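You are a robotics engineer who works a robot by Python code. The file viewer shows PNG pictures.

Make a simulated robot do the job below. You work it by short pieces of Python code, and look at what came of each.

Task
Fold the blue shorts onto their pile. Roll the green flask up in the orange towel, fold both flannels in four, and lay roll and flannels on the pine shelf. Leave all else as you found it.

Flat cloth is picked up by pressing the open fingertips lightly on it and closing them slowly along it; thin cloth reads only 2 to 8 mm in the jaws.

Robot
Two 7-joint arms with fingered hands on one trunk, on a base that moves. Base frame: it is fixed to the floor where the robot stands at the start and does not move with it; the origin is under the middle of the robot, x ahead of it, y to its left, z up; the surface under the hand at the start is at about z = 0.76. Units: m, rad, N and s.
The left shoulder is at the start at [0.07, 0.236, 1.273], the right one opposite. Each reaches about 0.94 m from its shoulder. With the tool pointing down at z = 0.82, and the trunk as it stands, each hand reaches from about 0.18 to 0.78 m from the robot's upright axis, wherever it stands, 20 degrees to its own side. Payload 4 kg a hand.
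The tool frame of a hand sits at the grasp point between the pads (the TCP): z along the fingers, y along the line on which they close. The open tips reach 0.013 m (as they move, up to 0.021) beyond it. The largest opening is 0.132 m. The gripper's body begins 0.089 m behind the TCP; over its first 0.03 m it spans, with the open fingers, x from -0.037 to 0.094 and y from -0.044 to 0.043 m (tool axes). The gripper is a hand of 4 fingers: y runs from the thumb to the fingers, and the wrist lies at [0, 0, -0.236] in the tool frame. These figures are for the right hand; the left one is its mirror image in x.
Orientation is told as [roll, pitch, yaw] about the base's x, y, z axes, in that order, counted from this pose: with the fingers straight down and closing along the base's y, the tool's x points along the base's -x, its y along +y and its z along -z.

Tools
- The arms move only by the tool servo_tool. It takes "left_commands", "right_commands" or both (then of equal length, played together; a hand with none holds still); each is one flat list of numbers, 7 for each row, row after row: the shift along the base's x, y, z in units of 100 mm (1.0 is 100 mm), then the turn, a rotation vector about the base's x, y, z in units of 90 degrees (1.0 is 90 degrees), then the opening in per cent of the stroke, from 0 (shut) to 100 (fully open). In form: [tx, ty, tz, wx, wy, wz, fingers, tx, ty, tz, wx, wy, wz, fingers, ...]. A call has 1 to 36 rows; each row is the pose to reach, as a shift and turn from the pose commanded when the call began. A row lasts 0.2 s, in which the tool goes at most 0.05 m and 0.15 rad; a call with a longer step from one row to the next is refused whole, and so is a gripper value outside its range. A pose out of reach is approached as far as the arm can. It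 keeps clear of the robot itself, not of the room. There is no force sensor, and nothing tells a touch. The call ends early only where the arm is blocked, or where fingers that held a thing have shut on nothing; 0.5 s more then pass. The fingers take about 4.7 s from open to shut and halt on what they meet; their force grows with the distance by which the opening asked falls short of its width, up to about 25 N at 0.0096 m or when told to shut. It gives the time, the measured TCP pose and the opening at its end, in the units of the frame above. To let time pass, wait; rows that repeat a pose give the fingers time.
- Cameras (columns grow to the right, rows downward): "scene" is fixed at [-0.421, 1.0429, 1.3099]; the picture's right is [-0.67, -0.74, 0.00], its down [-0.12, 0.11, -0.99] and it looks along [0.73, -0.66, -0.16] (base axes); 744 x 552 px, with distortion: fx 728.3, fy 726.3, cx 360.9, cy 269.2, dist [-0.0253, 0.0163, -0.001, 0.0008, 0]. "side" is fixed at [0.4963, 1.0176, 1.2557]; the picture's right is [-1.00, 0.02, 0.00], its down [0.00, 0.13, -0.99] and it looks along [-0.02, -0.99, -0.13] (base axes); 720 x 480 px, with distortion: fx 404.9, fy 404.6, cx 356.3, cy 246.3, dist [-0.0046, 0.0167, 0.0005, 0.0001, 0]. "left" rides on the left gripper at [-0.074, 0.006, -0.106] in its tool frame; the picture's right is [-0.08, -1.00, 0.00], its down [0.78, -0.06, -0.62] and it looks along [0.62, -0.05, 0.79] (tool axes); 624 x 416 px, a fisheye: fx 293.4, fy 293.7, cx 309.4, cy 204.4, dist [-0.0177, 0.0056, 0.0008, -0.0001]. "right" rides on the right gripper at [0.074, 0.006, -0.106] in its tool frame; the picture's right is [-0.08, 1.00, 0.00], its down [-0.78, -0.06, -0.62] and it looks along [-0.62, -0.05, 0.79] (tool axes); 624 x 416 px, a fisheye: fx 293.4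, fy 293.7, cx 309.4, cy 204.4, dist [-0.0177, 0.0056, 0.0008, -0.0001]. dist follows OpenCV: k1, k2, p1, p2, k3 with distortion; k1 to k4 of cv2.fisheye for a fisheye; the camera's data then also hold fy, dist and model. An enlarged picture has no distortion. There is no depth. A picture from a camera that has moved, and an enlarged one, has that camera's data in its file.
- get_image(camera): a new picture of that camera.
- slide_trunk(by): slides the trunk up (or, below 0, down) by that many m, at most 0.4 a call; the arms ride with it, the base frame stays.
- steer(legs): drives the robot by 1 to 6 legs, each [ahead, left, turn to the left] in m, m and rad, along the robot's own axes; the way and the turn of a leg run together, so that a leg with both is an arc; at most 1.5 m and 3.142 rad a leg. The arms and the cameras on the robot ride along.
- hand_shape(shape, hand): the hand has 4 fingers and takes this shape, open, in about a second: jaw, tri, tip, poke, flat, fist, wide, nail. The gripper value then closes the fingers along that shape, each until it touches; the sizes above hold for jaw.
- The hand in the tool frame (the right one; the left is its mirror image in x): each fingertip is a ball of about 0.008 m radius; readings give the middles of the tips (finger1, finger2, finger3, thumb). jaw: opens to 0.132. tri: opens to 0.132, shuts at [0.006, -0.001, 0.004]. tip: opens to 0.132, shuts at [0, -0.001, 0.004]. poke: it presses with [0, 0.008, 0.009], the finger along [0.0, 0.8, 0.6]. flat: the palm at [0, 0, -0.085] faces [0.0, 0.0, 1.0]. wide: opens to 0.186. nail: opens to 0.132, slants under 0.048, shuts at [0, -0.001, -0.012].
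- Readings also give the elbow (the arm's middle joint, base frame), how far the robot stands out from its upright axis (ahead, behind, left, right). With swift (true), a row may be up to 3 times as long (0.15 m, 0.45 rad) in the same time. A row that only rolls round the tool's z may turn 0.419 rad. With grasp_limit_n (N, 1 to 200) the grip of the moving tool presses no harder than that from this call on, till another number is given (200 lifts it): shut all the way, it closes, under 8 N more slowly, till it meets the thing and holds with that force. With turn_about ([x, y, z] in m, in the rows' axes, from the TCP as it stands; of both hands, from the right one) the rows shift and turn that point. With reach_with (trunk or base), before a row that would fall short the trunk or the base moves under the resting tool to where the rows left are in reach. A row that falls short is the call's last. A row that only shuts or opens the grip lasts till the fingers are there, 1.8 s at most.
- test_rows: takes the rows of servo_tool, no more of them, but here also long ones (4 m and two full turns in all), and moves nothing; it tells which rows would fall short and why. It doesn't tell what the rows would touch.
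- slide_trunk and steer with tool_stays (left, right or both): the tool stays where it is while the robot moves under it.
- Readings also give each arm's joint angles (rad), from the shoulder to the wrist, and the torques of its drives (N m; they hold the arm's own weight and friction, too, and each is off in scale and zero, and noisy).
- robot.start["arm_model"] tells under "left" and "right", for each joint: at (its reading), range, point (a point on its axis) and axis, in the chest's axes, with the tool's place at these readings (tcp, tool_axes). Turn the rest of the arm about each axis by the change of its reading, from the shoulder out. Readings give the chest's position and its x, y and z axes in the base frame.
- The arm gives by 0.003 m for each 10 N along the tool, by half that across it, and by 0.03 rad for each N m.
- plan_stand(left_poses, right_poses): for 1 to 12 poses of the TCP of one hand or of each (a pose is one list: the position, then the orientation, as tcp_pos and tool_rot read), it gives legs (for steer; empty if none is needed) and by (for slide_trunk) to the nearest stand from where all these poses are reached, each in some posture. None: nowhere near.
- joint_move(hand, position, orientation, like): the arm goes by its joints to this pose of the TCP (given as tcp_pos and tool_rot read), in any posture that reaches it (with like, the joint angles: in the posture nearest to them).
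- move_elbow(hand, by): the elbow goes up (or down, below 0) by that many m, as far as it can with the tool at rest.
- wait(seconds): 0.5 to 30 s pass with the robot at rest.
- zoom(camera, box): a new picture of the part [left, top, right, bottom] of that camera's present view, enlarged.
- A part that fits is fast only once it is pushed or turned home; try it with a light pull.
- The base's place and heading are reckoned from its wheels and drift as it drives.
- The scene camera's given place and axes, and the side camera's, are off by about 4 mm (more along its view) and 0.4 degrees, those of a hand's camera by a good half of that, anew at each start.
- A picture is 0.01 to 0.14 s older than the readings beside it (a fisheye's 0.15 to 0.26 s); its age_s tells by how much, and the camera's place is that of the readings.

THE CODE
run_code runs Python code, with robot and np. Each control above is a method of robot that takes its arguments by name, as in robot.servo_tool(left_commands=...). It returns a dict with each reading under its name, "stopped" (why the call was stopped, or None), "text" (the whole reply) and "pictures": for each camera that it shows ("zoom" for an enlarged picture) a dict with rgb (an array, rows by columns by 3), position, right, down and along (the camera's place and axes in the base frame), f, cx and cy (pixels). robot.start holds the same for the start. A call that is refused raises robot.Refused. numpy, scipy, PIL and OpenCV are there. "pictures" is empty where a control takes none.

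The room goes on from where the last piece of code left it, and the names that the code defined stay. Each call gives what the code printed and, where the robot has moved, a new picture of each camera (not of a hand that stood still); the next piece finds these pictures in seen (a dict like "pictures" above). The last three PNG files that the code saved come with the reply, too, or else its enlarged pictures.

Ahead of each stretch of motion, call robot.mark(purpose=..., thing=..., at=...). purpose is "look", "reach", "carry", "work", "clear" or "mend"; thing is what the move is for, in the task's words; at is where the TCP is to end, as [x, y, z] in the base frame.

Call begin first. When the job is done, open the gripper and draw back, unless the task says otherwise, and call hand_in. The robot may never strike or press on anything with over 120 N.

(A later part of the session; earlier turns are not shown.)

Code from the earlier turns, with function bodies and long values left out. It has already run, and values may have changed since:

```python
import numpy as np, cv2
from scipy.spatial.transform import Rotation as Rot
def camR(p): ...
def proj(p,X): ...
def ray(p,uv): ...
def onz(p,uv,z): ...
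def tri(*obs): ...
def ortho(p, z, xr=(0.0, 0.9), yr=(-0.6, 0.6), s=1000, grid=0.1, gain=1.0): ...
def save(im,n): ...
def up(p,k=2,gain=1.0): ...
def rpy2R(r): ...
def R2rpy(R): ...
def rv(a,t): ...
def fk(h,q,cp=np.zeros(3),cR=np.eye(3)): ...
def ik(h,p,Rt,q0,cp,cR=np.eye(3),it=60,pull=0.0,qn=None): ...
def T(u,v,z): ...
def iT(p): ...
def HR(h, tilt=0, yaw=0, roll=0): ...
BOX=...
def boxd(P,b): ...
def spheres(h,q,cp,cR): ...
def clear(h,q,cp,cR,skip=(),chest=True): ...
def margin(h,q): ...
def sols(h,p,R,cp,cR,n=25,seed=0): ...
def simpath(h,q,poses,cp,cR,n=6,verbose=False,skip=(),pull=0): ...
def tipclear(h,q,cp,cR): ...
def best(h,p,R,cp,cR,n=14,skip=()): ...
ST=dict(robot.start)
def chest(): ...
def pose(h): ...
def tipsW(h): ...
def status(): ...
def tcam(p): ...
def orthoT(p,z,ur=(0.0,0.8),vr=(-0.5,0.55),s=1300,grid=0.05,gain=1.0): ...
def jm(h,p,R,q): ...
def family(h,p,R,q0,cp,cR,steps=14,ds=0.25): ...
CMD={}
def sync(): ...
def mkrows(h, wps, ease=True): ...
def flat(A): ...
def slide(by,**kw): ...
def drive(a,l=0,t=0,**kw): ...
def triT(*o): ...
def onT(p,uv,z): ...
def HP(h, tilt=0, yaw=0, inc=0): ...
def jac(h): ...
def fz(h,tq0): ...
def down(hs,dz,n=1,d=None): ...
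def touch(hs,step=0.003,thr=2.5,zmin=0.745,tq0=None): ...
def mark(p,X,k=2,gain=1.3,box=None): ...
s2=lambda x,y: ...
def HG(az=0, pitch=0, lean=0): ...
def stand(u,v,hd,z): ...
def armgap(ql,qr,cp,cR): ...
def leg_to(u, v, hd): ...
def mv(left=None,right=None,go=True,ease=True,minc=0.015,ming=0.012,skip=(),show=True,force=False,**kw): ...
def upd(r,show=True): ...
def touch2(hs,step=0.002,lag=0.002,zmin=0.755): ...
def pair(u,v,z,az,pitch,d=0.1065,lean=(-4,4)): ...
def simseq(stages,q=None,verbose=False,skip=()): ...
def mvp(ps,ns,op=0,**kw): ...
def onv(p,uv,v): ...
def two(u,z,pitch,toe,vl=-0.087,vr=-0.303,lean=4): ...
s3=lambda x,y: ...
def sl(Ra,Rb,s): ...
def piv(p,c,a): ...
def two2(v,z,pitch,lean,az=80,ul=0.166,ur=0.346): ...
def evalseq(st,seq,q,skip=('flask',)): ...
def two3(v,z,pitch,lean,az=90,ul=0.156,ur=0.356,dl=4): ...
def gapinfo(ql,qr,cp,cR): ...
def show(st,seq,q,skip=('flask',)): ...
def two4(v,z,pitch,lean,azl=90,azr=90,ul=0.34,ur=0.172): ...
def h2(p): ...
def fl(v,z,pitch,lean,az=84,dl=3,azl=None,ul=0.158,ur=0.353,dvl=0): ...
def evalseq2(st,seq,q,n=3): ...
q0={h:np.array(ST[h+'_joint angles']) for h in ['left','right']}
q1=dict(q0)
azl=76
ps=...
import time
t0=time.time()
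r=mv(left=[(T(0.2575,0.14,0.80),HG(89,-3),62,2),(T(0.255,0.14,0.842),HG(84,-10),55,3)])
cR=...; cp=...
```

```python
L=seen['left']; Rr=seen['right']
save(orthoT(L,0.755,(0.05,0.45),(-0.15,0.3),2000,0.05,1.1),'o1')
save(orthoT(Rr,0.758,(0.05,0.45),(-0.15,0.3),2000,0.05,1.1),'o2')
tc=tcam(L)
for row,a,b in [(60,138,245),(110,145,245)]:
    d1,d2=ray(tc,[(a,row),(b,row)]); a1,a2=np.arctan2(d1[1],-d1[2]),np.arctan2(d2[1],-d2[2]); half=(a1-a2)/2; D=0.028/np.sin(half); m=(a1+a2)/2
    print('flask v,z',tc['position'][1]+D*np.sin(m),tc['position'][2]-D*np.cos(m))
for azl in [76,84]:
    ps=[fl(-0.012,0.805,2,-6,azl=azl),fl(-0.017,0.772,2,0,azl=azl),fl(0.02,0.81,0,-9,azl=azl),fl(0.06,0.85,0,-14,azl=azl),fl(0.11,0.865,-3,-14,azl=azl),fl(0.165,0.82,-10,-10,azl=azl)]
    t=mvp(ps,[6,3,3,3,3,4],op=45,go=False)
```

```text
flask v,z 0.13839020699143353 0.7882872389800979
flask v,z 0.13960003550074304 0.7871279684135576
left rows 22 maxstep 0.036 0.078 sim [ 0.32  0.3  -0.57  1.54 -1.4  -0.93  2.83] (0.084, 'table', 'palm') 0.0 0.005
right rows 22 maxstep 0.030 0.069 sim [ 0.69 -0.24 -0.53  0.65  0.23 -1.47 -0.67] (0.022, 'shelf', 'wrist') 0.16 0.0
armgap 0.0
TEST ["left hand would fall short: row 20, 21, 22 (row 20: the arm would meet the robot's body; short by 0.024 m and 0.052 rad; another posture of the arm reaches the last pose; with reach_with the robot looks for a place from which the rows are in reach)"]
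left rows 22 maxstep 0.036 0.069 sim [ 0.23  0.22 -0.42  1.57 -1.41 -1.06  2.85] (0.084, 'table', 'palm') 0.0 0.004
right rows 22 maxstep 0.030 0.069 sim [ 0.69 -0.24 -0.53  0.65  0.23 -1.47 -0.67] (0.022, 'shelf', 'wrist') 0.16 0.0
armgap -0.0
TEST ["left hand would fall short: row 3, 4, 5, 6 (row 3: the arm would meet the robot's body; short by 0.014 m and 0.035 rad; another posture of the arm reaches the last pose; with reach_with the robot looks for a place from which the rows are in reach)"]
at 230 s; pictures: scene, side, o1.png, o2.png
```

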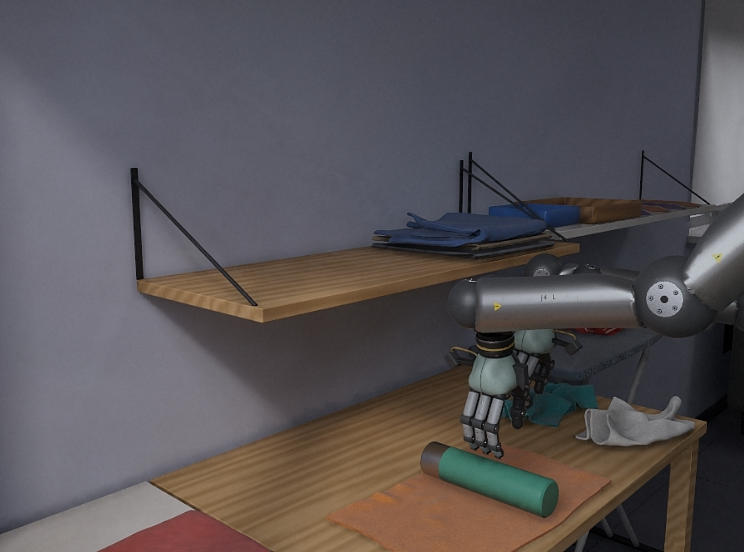

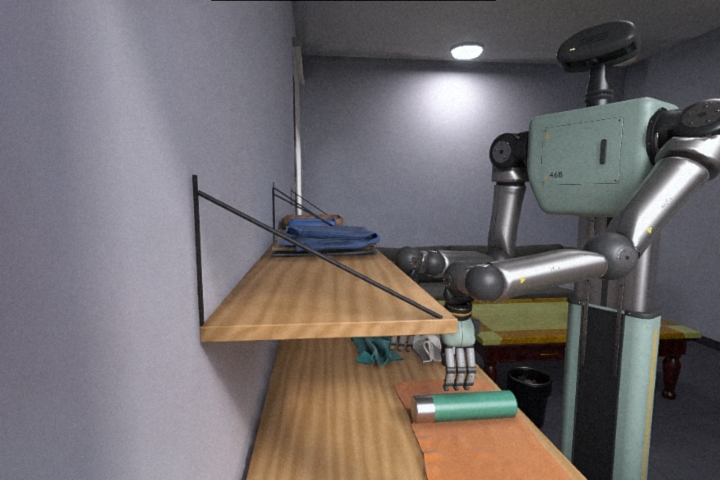

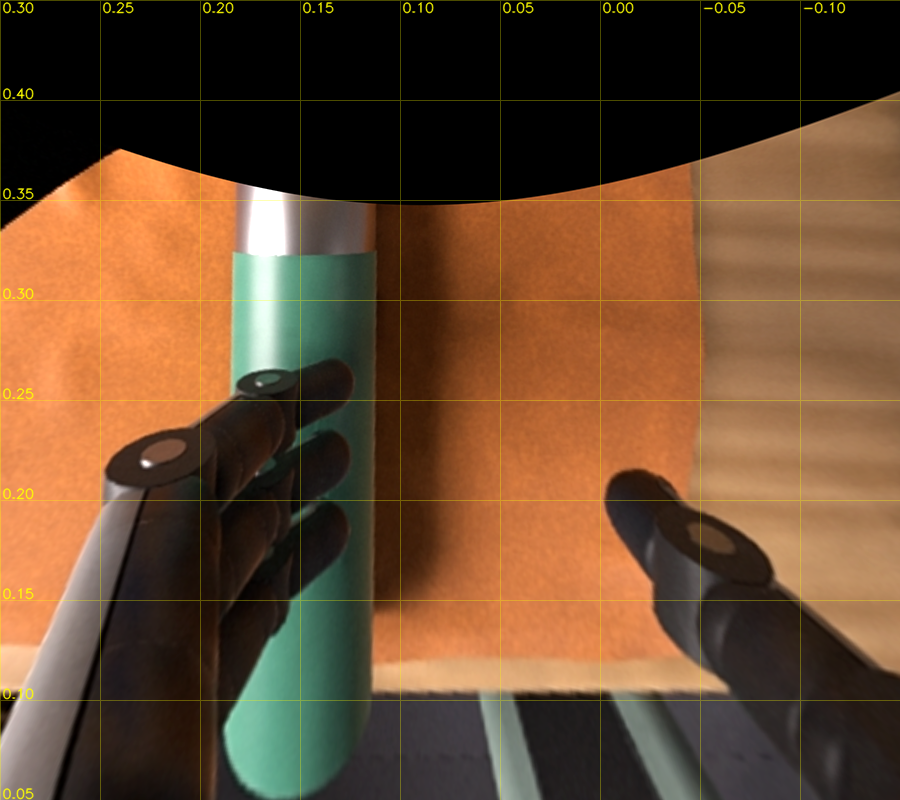

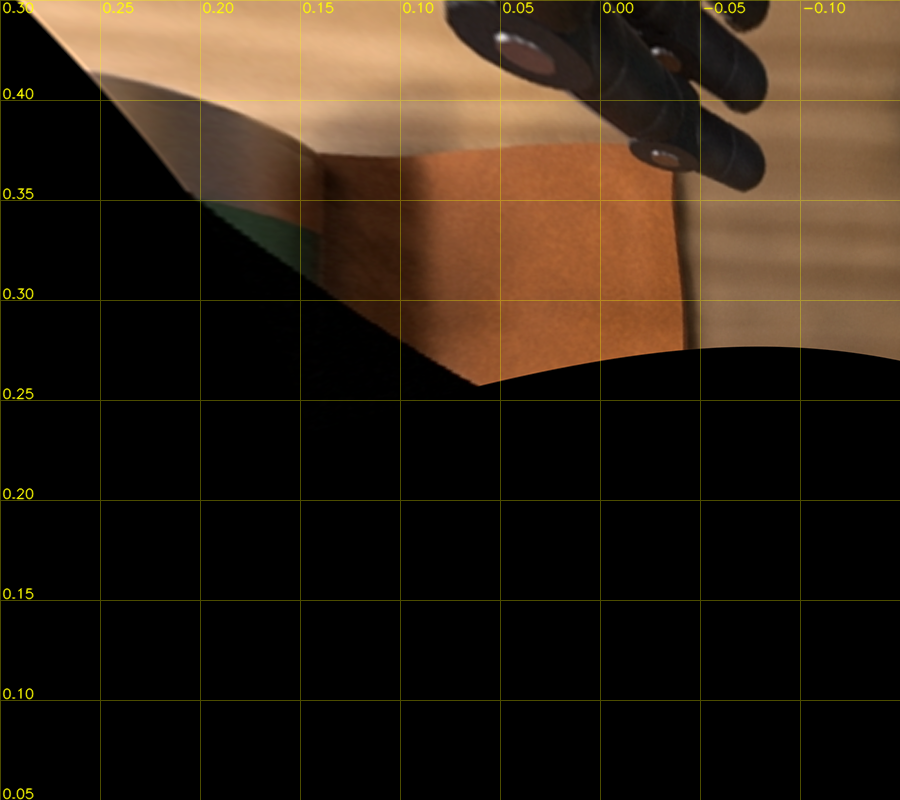

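```python
def fl2(v,z,pl,pr,ll,lr,azl,azr=84,ul=0.158,ur=0.351,dz=-0.003): return {'left':(T(ul,v-0.004,z+dz),HG(azl,pl,ll)),'right':(T(ur,v,z),HG(azr,pr,lr))}
for azl,pe,le in [(72,0,-12),(72,-10,-12),(65,0,-12),(78,0,-12),(72,-20,-12),(72,0,-20)]:
    print('---',azl,pe,le)
    ps=[fl2(-0.008,0.805,2,2,-7,-3,azl),fl2(-0.012,0.773,2,2,-2,2,azl),fl2(0.03,0.81,0,0,-10,-6,azl),fl2(0.07,0.85,0,0,le,-9,azl),fl2(0.115,0.86,pe*0.3,-3,le,-9,azl),fl2(0.165,0.825,pe,-10,le,-7,azl)]
    t=mvp(ps,[6,3,3,3,3,4],op=45,go=False)
```

```text
--- 72 0 -12
left rows 22 maxstep 0.036 0.086 sim [ 0.11  0.05 -0.28  1.62 -1.33 -1.39  2.39] (0.082, 'table', 'palm') 0.0 0.0
right rows 22 maxstep 0.031 0.064 sim [ 0.68 -0.24 -0.54  0.69  0.24 -1.49 -0.68] (0.024, 'shelf', 'wrist') 0.17 0.0
armgap -0.004
TEST ["left hand would fall short: row 3, 4 (row 3: the arm would meet the robot's body; short by 0.022 m and 0.052 rad; another posture of the arm reaches the last pose; with reach_with the robot looks for a place from which the rows are in reach)"]
--- 72 -10 -12
left rows 22 maxstep 0.036 0.086 sim [ 0.1  -0.32  0.25  1.51 -1.46 -1.63  2.03] (0.082, 'table', 'palm') 0.0 0.0
right rows 22 maxstep 0.031 0.064 sim [ 0.68 -0.24 -0.54  0.69  0.24 -1.49 -0.68] (0.024, 'shelf', 'wrist') 0.17 0.0
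armgap -0.004
TEST ["left hand would fall short: row 3, 4, 20, 21, 22 (row 3: the arm would meet the robot's body; short by 0.022 m and 0.052 rad; another posture of the arm reaches the last pose; with reach_with the robot looks for a place from which the rows are in reach)"]
--- 65 0 -12
left rows 22 maxstep 0.036 0.110 sim [ 0.09 -0.01 -0.2   1.6  -1.36 -1.42  2.22] (0.082, 'table', 'palm') 0.0 0.0
right rows 22 maxstep 0.031 0.064 sim [ 0.68 -0.24 -0.54  0.69  0.24 -1.49 -0.68] (0.024, 'shelf', 'wrist') 0.17 0.0
armgap -0.008
TEST ["left hand would fall short: row 3, 4 (row 3: the arm would meet the robot's body; short by 0.034 m and 0.105 rad; another posture of the arm reaches the last pose; with reach_with the robot looks for a place from which the rows are in reach)"]
--- 78 0 -12
left rows 22 maxstep 0.036 0.070 sim [ 0.12  0.09 -0.35  1.63 -1.31 -1.37  2.55] (0.082, 'table', 'palm') 0.0 0.0
right rows 22 maxstep 0.031 0.064 sim [ 0.68 -0.24 -0.54  0.69  0.24 -1.49 -0.68] (0.024, 'shelf', 'wrist') 0.17 0.0
armgap -0.006
TEST ["left hand would fall short: row 4, 5 (row 4: the arm would meet the robot's body; short by 0.037 m and 0.07 rad; another posture of the arm reaches the last pose; with reach_with the robot looks for a place from which the rows are in reach)"]
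--- 72 -20 -12
left rows 22 maxstep 0.036 0.086 sim [ 0.02 -0.4   0.17  1.61 -0.16 -1.72  0.82] (0.082, 'table', 'palm') 0.0 0.0
right rows 22 maxstep 0.031 0.064 sim [ 0.68 -0.24 -0.54  0.69  0.24 -1.49 -0.68] (0.024, 'shelf', 'wrist') 0.17 0.0
armgap -0.004
TEST ["left hand would fall short: row 3, 4, 19, 20, 21, 22 (row 3: the arm would meet the robot's body; short by 0.022 m and 0.052 rad; another posture of the arm reaches the last pose; with reach_with the robot looks for a place from which the rows are in reach)"]
--- 72 0 -20
left rows 22 maxstep 0.036 0.086 sim [ 0.29  0.45 -0.79  1.74 -1.02 -0.97  2.66] (0.082, 'table', 'palm') 0.0 0.0
right rows 22 maxstep 0.031 0.064 sim [ 0.68 -0.24 -0.54  0.69  0.24 -1.49 -0.68] (0.024, 'shelf', 'wrist') 0.17 0.0
armgap -0.004
TEST ["left hand would fall short: row 3, 4 (row 3: the arm would meet the robot's body; short by 0.022 m and 0.052 rad; another posture of the arm reaches the last pose; with reach_with the robot looks for a place from which the rows are in reach)"]
at 230 s; pictures: scene, side
```

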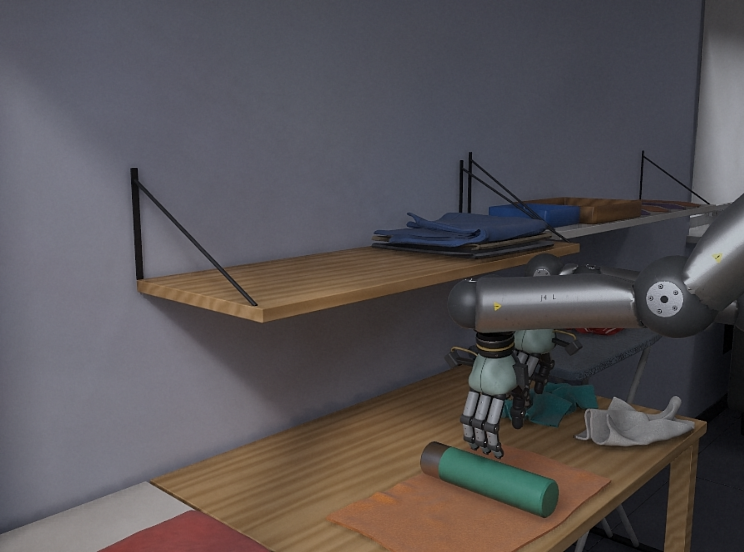

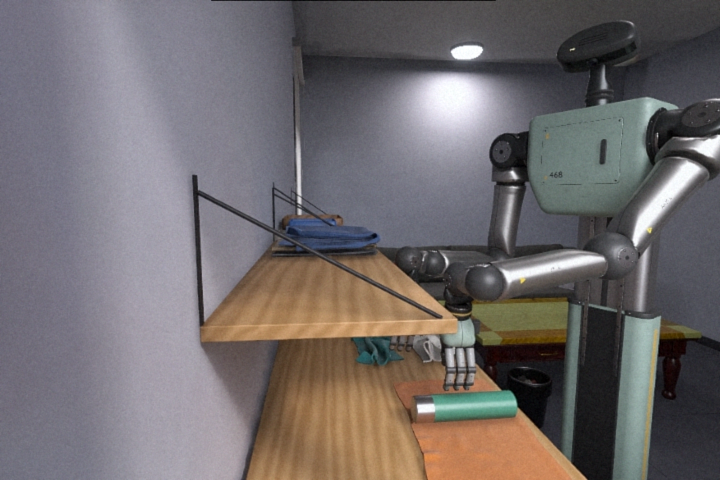

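```python
def gaps(ps,ns,op=45):
    cp,cR=chest(); Q={}
    for h in ['left','right']:
        a=mkrows(h,[(p[h][0],p[h][1],op,n) for p,n in zip(ps,ns)]); p0,R0=CMD[h]
        Q[h]=simpath(h,np.array(ST[h+'_joint angles']),[(p0+x[:3],Rot.from_rotvec(x[3:6]).as_matrix()@R0) for x in a],cp,cR,n=1)[0]
    for i,(a,b) in enumerate(zip(Q['left'],Q['right'])):
        if i%2==0: print(i+1,a.round(2),clear('left',a,cp,cR,skip=tuple(BOX)),gapinfo(a,b,cp,cR))
azl=76;pe=0;le=-12
pre={'left':(T(0.185,0.06,0.822),HG(80,-3,-6)),'right':(T(0.347,-0.08,0.825),HG(84,1,-6))}
ps=[pre,fl2(-0.008,0.797,2,2,-5,-2,azl),fl2(-0.012,0.773,2,2,-2,2,azl),fl2(0.03,0.81,0,0,-10,-6,azl),fl2(0.07,0.85,0,0,le,-9,azl),fl2(0.115,0.86,pe*0.3,-3,le,-9,azl),fl2(0.165,0.825,pe,-10,le,-7,azl)]
ns=[4,4,3,3,3,3,4]
t=mvp(ps,ns,op=45,go=False); gaps(ps,ns)
```

```text
left rows 24 maxstep 0.030 0.069 sim [ 0.12  0.07 -0.33  1.63 -1.31 -1.37  2.49] (0.082, 'table', 'palm') 0.0 0.0
right rows 24 maxstep 0.025 0.064 sim [ 0.68 -0.24 -0.54  0.69  0.24 -1.49 -0.68] (0.024, 'shelf', 'wrist') 0.17 0.0
armgap -0.002
TEST ["left hand would fall short: row 2, 3, 4, 5, 6, 7 (row 2: the arm would meet the robot's body; short by 0.008 m and 0.017 rad; another posture of the arm reaches the last pose; with reach_with the robot looks for a place from which the rows are in reach)"]
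1 [ 0.57 -0.18 -0.42  0.95 -1.44 -1.32  2.92] (0.091, 'chest', 'upper') (0.152, 'palm', 'cam', array([0.26, 0.1 , 0.95]), array([ 0.26, -0.12,  0.94]))
3 [ 0.28 -0.17 -0.36  1.31 -1.44 -1.52  2.78] (0.09, 'chest', 'upper') (0.111, 'palm', 'cam', array([0.19, 0.08, 0.94]), array([ 0.26, -0.08,  0.93]))
5 [ 0.23 -0.1  -0.56  1.41 -1.34 -1.49  2.81] (0.1, 'chest', 'upper') (0.045, 'cam', 'cam', array([0.24, 0.04, 0.93]), array([ 0.26, -0.05,  0.92]))
7 [ 0.26 -0.07 -0.8   1.39 -1.19 -1.46  2.84] (0.1, 'chest', 'upper') (-0.002, 'cam', 'cam', array([ 0.23, -0.01,  0.92]), array([ 0.27, -0.01,  0.91]))
9 [ 0.3  -0.07 -0.9   1.32 -1.1  -1.41  2.84] (0.097, 'chest', 'upper') (0.012, 'cam', 'cam', array([ 0.23, -0.03,  0.9 ]), array([0.27, 0.  , 0.9 ]))
11 [ 0.33 -0.09 -0.93  1.24 -1.07 -1.38  2.82] (0.093, 'chest', 'upper') (0.012, 'cam', 'cam', array([ 0.23, -0.03,  0.88]), array([ 0.28, -0.  ,  0.89]))
13 [ 0.29  0.01 -0.88  1.43 -1.12 -1.35  2.84] (0.108, 'chest', 'upper') (0.012, 'cam', 'cam', array([ 0.22, -0.  ,  0.91]), array([0.27, 0.03, 0.9 ]))
15 [ 0.22  0.05 -0.73  1.58 -1.28 -1.38  2.87] (0.114, 'chest', 'fore') (0.014, 'cam', 'cam', array([0.21, 0.03, 0.94]), array([0.26, 0.06, 0.92]))
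17 [ 0.1  -0.08 -0.44  1.65 -1.47 -1.54  2.75] (0.11, 'chest', 'fore') (0.015, 'cam', 'cam', array([0.21, 0.06, 0.97]), array([0.26, 0.09, 0.95]))
19 [ 0.03 -0.17 -0.24  1.69 -1.47 -1.63  2.53] (0.108, 'chest', 'fore') (0.017, 'cam', 'cam', array([0.21, 0.09, 0.98]), array([0.26, 0.12, 0.95]))
21 [ 0.04 -0.16 -0.16  1.69 -1.47 -1.61  2.45] (0.109, 'chest', 'fore') (0.02, 'cam', 'cam', array([0.21, 0.12, 0.98]), array([0.26, 0.15, 0.95]))
23 [ 0.11  0.04 -0.3   1.64 -1.36 -1.41  2.51] (0.125, 'chest', 'fore') (0.026, 'cam', 'cam', array([0.21, 0.15, 0.95]), array([0.26, 0.19, 0.93]))
at 230 s; pictures: scene, side
```

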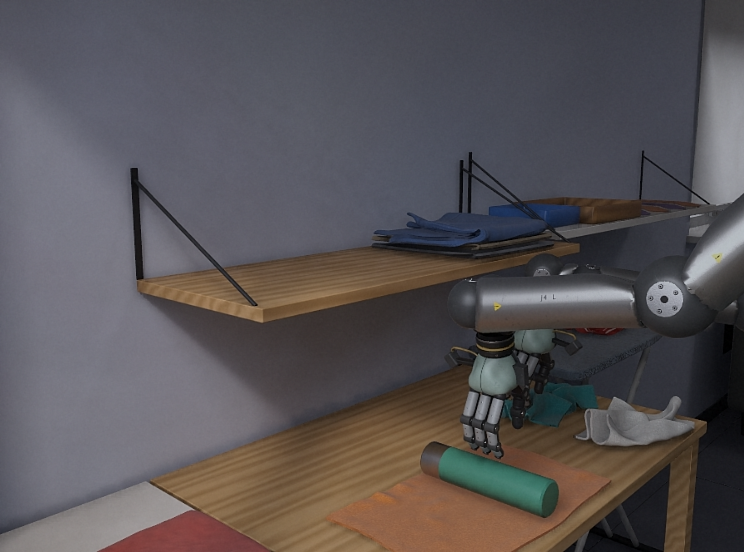

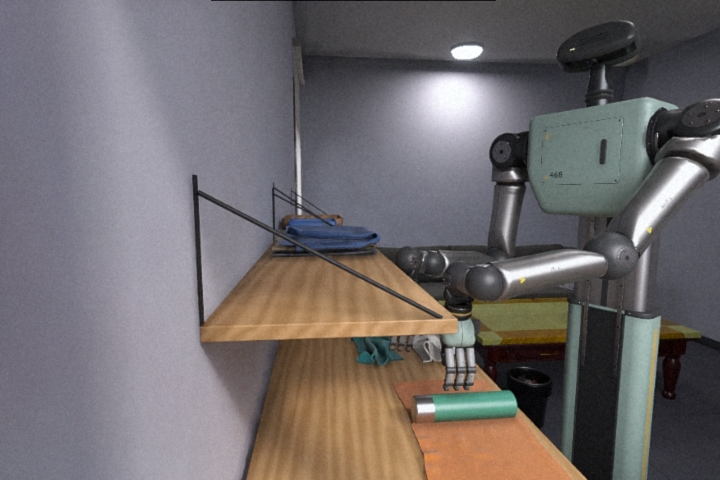

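```python
def chk(left=None,right=None,skip=()):
    A={h:mkrows(h,w) for h,w in [('left',left),('right',right)] if w}
    n=max(len(a) for a in A.values())
    for h in A: A[h]=np.vstack([A[h]]+[A[h][-1:]]*(n-len(A[h])))
    cp,cR=chest(); Q={h:[np.array(ST[h+'_joint angles'])]*n for h in ['left','right']}; c=(9,)
    for h,a in A.items():
        p0,R0=CMD[h]; o=simpath(h,np.array(ST[h+'_joint angles']),[(p0+x[:3],Rot.from_rotvec(x[3:6]).as_matrix()@R0) for x in a],cp,cR,n=1,skip=skip); Q[h]=o[0]; c=min(c,o[1])
    g=min(armgap(a,b,cp,cR) for a,b in zip(Q['left'],Q['right']))
    t=robot.test_rows(**{h+'_commands':flat(a) for h,a in A.items()})
    return [l[:110] for l in t['text'].split('\n') if 'fall short' in l],c,g
def chkp(ps,ns,op=45): return chk(left=[(p['left'][0],p['left'][1],op,n) for p,n in zip(ps,ns)],right=[(p['right'][0],p['right'][1],op,n) for p,n in zip(ps,ns)])
tail=[fl2(-0.012,0.773,2,2,-2,2,azl),fl2(0.03,0.81,0,0,-10,-6,azl),fl2(0.07,0.85,0,0,le,-9,azl),fl2(0.115,0.86,0,-3,le,-9,azl),fl2(0.165,0.825,0,-10,le,-7,azl)]
for pl,lp,zz in [(8,-8,0.82),(8,-15,0.82),(15,-10,0.82),(3,-15,0.815),(15,0,0.82),(0,-20,0.82)]:
    pre={'left':(T(0.20,0.04,zz),HG(84,pl,lp)),'right':(T(0.347,-0.06,0.815),HG(88,1,-4))}
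    pre2={'left':(T(0.158,-0.014,0.795),HG(82,3,-10)),'right':(T(0.351,-0.012,0.795),HG(88,2,0))}
    print(pl,lp,zz,chkp([pre,pre2]+tail,[4,4,3,3,3,3,4]))
```

```text
8 -8 0.82 ([], (0.018, 'shelf', 'wrist'), 0.001)
8 -15 0.82 ([], (0.018, 'shelf', 'wrist'), 0.009)
15 -10 0.82 ([], (0.018, 'shelf', 'wrist'), 0.0)
3 -15 0.815 ([], (0.018, 'shelf', 'wrist'), 0.01)
15 0 0.82 (["left hand would fall short: row 3, 4, 5, 6, 7, 8, 9, 10, 11, 12 (row 3: the arm would meet the robot's body; s"], (0.018, 'shelf', 'wrist'), -0.011)
0 -20 0.82 ([], (0.018, 'shelf', 'wrist'), 0.011)
at 230 s; pictures: scene, side
```

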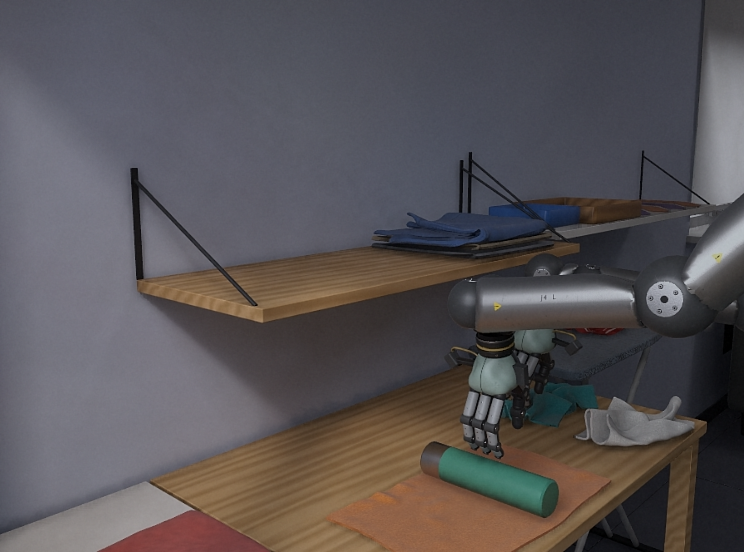

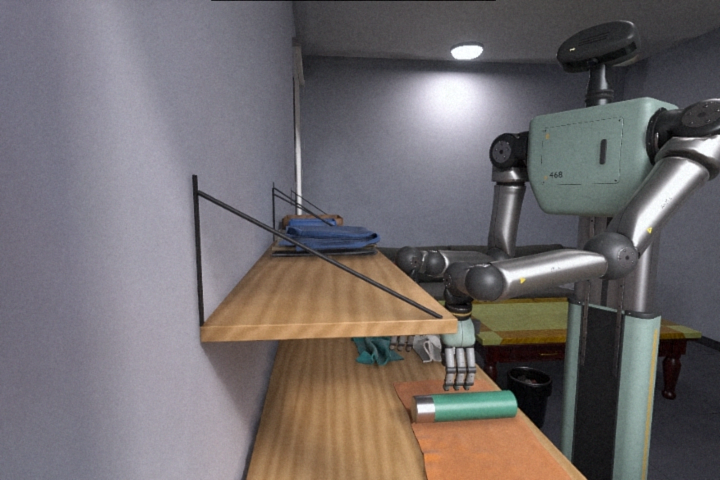

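```python
pre={'left':(T(0.20,0.042,0.818),HG(84,3,-17)),'right':(T(0.345,-0.055,0.815),HG(88,1,-5))}
pre2={'left':(T(0.158,-0.005,0.795),HG(81,2,-10)),'right':(T(0.349,0.0,0.795),HG(86,1,-1))}
hov={'left':(T(0.158,-0.006,0.777),HG(78,1,-2)),'right':(T(0.349,-0.001,0.780),HG(84,1,1))}
print(chkp([pre,pre2,hov]+tail[1:],[4,4,3,3,3,3,4]))
r=mvp([pre,pre2,hov],[4,4,3],op=[46,40,38],ming=0.006)
if r:
    L=robot.get_image(camera='left')['pictures']['left']; Rr=robot.get_image(camera='right')['pictures']['right']
    def drop(h,z): P_=iT(tipsW(h)); P_[:,2]=z; return P_
    save(np.vstack([mark(L,drop('left',0.755),2,1.2),mark(Rr,drop('right',0.759),2,1.2)]),'lr')
```

```text
([], (0.023, 'shelf', 'wrist'), 0.007)
left rows 11 maxstep 0.028 0.130 sim [ 0.29 -0.09 -0.84  1.28 -1.1  -1.42  2.81] (0.089, 'table', 'palm') 0.07 0.0
right rows 11 maxstep 0.027 0.024 sim [ 0.23 -0.05 -0.1   1.31  0.14 -1.54 -1.01] (0.023, 'shelf', 'wrist') 0.35 0.0
armgap 0.007
t 233.1 base [-0.1996, -0.1091, 0.571] chest(T) [-0.206 -0.088  1.391]
left T [ 0.1574 -0.0055  0.7774] open 0.051 q [ 0.18 -0.09 -0.8   1.36 -0.76 -1.5   2.44] (0.091, 'table', 'palm') tq [15.16, -8.97, -0.04, 5.65, 0.18, 0.1, 0.06]
right T [ 0.3481 -0.0003  0.7804] open 0.0513 q [ 0.22 -0.05 -0.1   1.32  0.14 -1.54 -1.01] (0.026, 'shelf', 'wrist') tq [11.99, -2.27, 0.53, 5.55, 0.0, -0.1, -0.02]
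at 233 s; pictures: scene, right, left, side, lr.png
```

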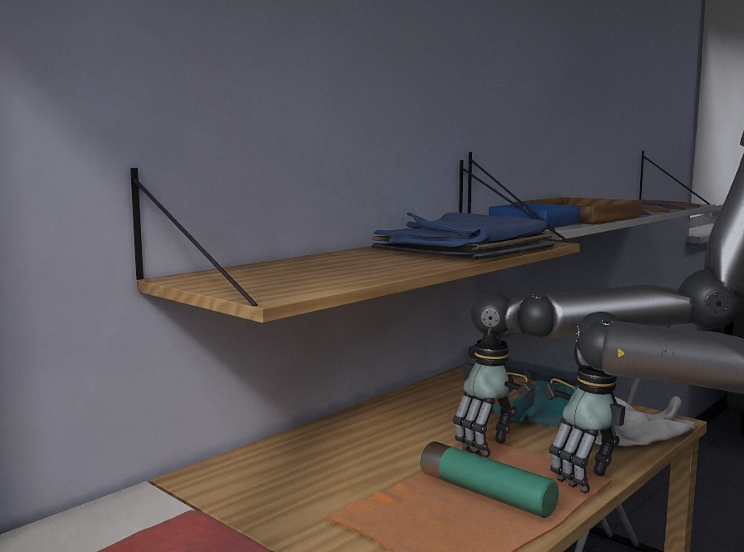

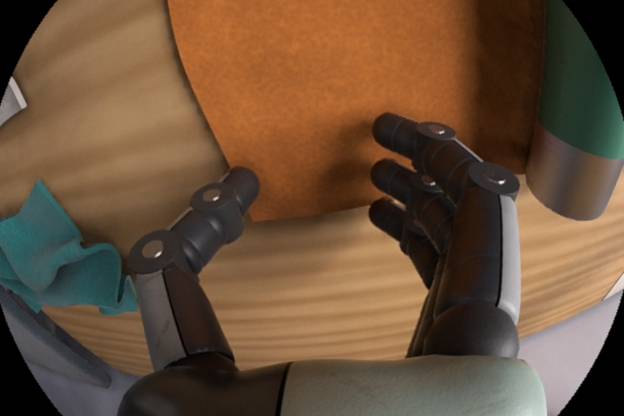

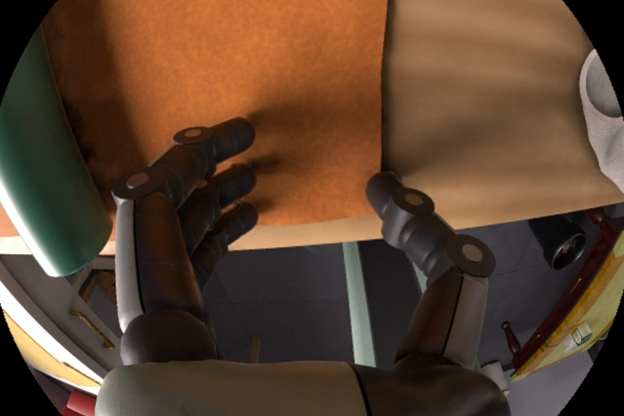

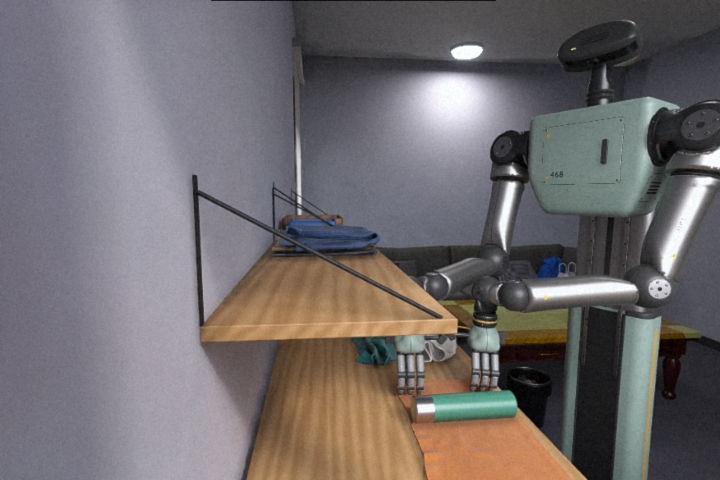

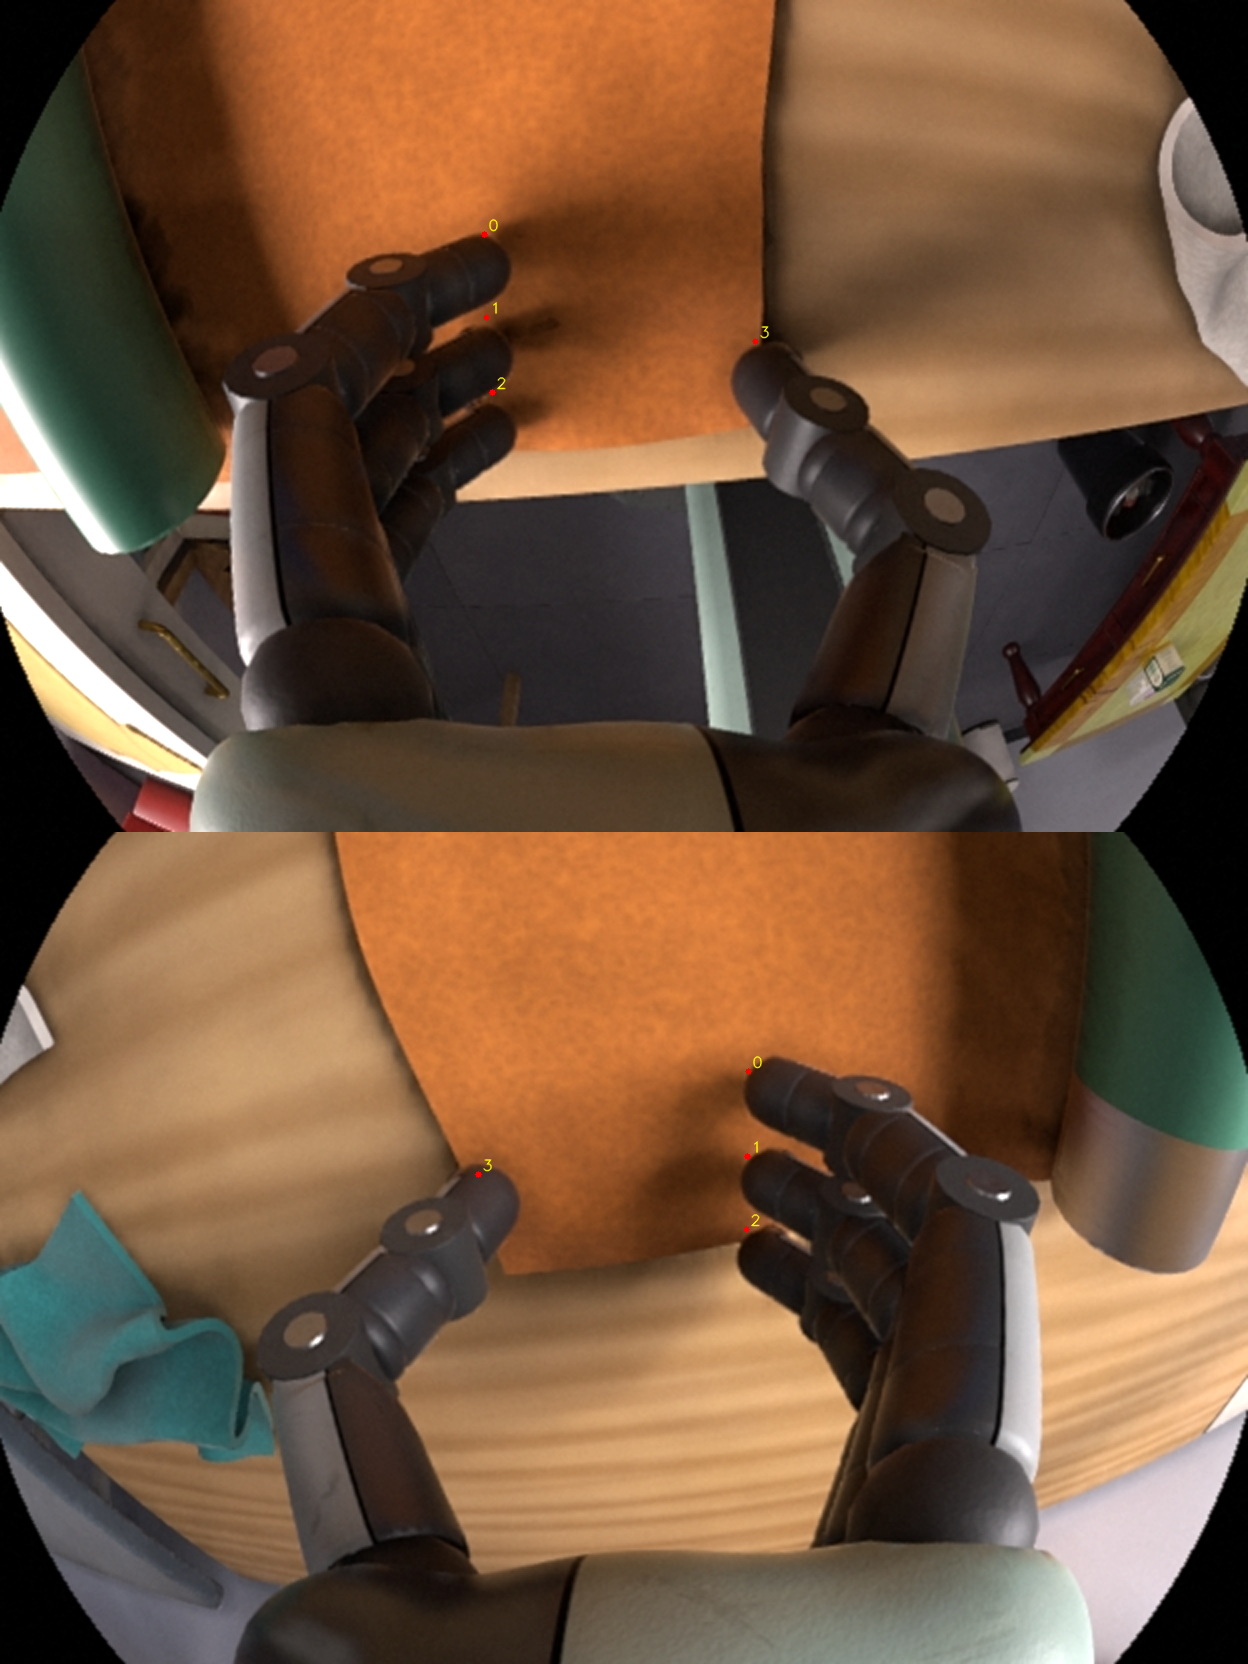

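```python
tq={h:np.array(ST[h+'_joint torques']) for h in ['left','right']}
pr={'left':(T(0.158,-0.003,0.7655),HG(78,1,-1.5)),'right':(T(0.349,0.001,0.769),HG(84,1,1))}
r=mvp([pr],[3],op=38,ming=0.004,show=False)
for h in tq: print(h,iT(ST[h+'_tcp_pos']).round(4),'F %.1f'%fz(h,tq[h]),iT(tipsW(h))[:,2].round(4))
```

```text
left rows 3 maxstep 0.006 0.004 sim [ 0.21 -0.08 -0.82  1.31 -0.74 -1.46  2.43] (0.077, 'table', 'palm') 0.32 0.0
right rows 3 maxstep 0.005 0.000 sim [ 0.24 -0.05 -0.09  1.26  0.13 -1.51 -1.01] (0.029, 'shelf', 'wrist') 0.35 0.0
armgap 0.006
left [ 0.1581 -0.004   0.7735] F 13.5 [0.77   0.7697 0.7694 0.7699]
right [0.3488 0.0015 0.7734] F 5.7 [0.7694 0.7692 0.769  0.7698]
at 234 s; pictures: scene, right, left, side
```

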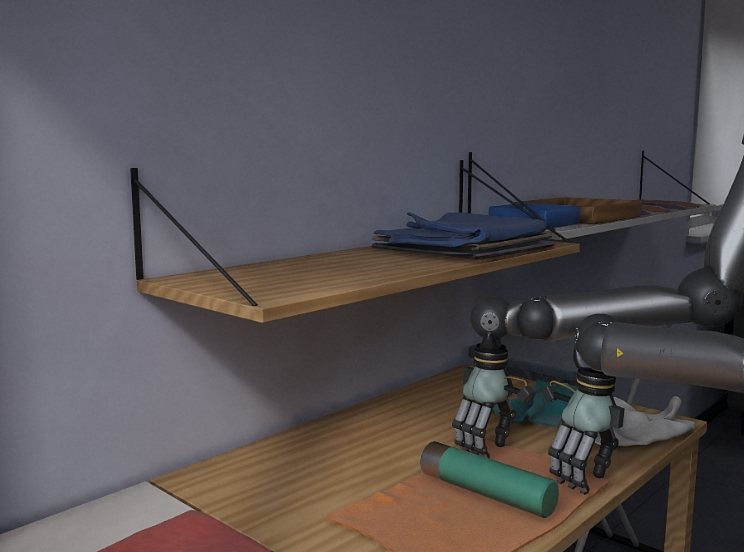

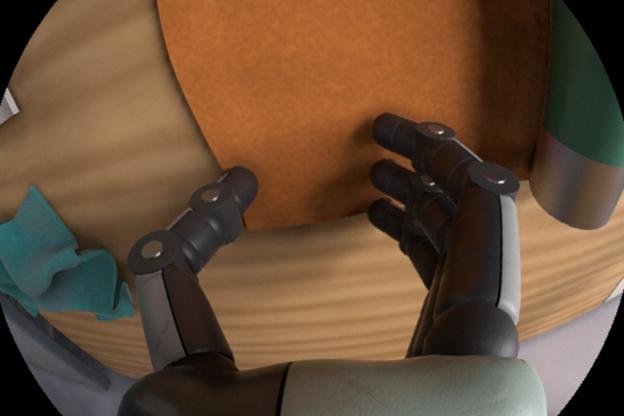

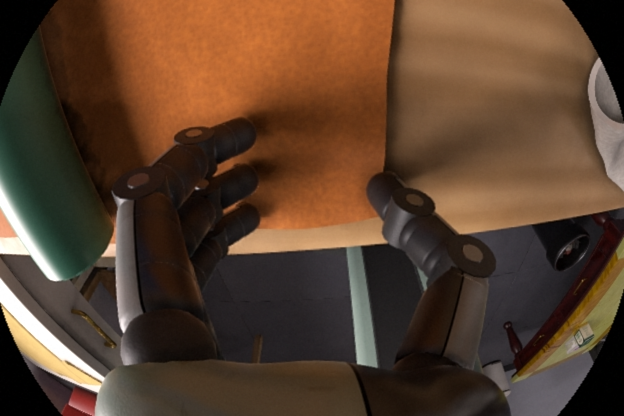

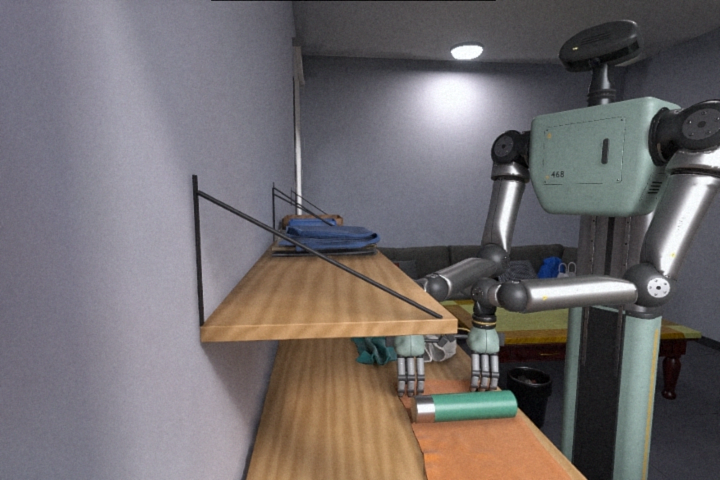

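```python
robot.mark(purpose='work',thing='orange towel',at=[float(x) for x in T(0.162,0.018,0.772)])
def cl(d,z): return {'left':(T(0.158+d*np.cos(np.radians(78)),-0.003+d*np.sin(np.radians(78)),z),HG(78,1,-2)),'right':(T(0.349+d*np.cos(np.radians(84))*0.5,0.001+d,z),HG(84,1,1.5))}
r=mvp([cl(0.001,0.7685),cl(0.02,0.769),cl(0.022,0.772)],[1,12,2],op=[36,6,0],ming=0.004,ease=False,show=False)
for h in tq: print(h,iT(ST[h+'_tcp_pos']).round(4),'F %.1f'%fz(h,tq[h]),ST[h+'_opening'],np.array(ST[h+'_fingertips'])[:,1])
Z=robot.zoom(camera='scene',box=[410,400,640,530])['pictures']['zoom']; save(up(Z,2,1.5),'z1')
```

```text
left rows 15 maxstep 0.003 0.009 sim [ 0.2  -0.07 -0.76  1.34 -0.77 -1.47  2.4 ] (0.08, 'table', 'palm') 0.32 0.0
right rows 15 maxstep 0.002 0.009 sim [ 0.29 -0.08 -0.11  1.19  0.14 -1.5  -0.99] (0.031, 'shelf', 'wrist') 0.33 0.0
armgap 0.005
left [0.1633 0.0189 0.7738] F 5.2 0.0092 [ 0.0059  0.0132  0.0042 -0.0061]
right [0.3493 0.0246 0.7734] F 1.2 0.0032 [0.0007 0.0113 0.0002 0.001 ]
at 238 s; pictures: scene, right, left, side, z1.png
```

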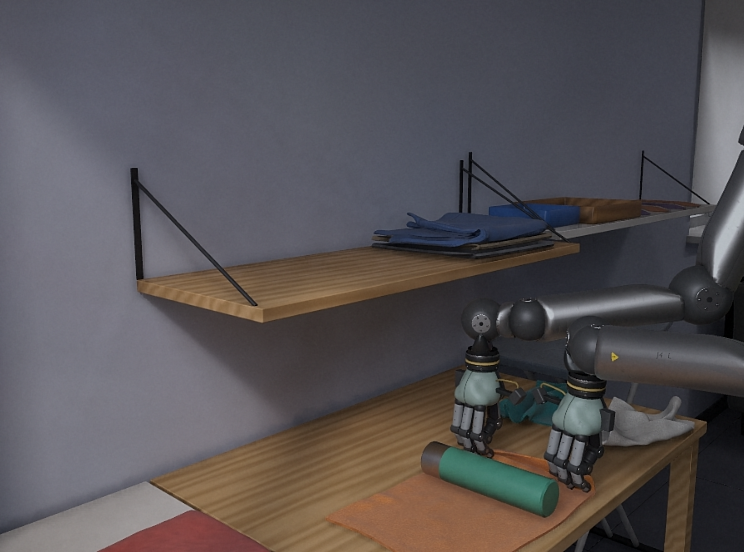

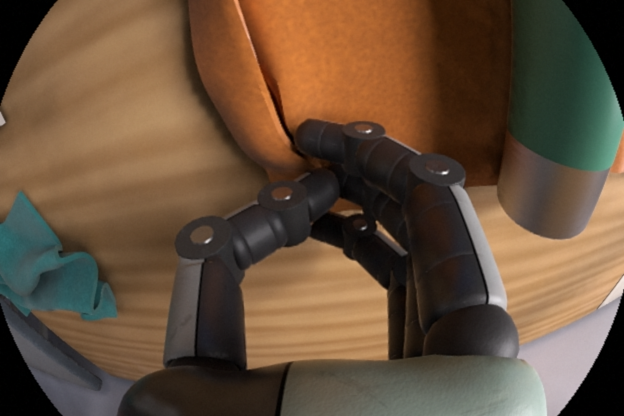

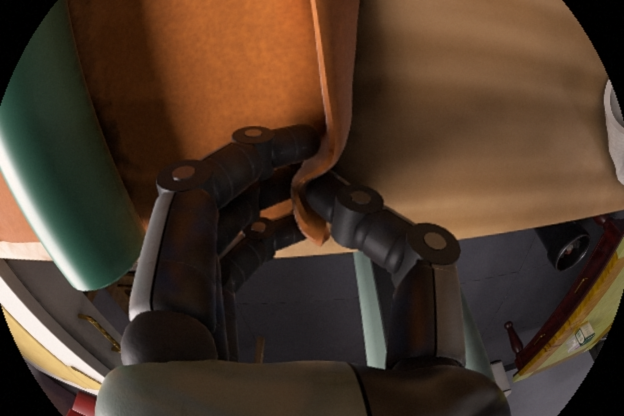

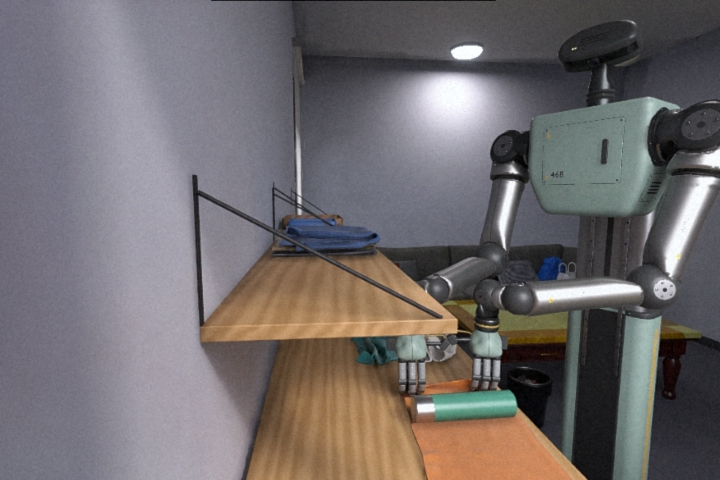

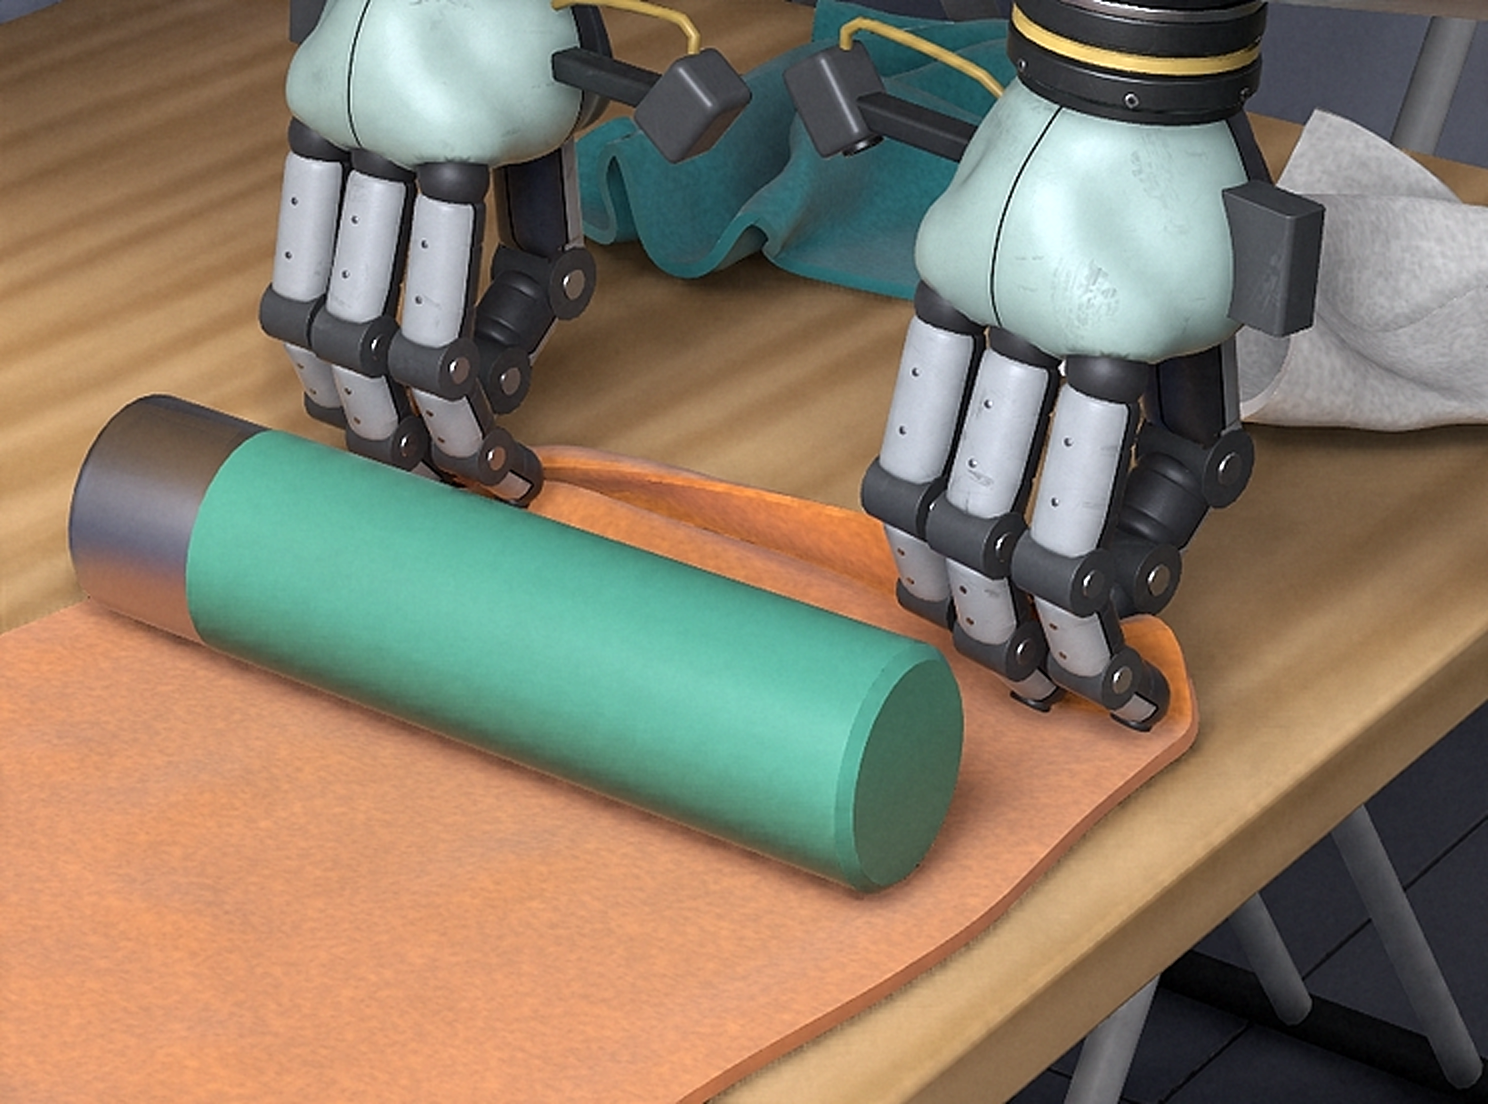

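```python
a=robot.zoom(camera='right',box=[190,80,450,280])['pictures']['zoom']; b=robot.zoom(camera='left',box=[190,80,450,280])['pictures']['zoom']
save(up(a,2,1.7),'zr'); save(up(b,2,1.7),'zl')
print(np.array(ST['right_fingertips']),np.array(ST['left_fingertips']))
```

```text
[[ 0.0228  0.0007  0.0015]
 [ 0.0002  0.0113  0.0047]
 [-0.0236  0.0002 -0.0005]
 [-0.0005  0.001  -0.0032]] [[-0.0227  0.0059  0.0023]
 [-0.0001  0.0132  0.0041]
 [ 0.0228  0.0042  0.002 ]
 [-0.0002 -0.0061  0.0001]]
at 238 s; pictures: zr.png, zl.png
```

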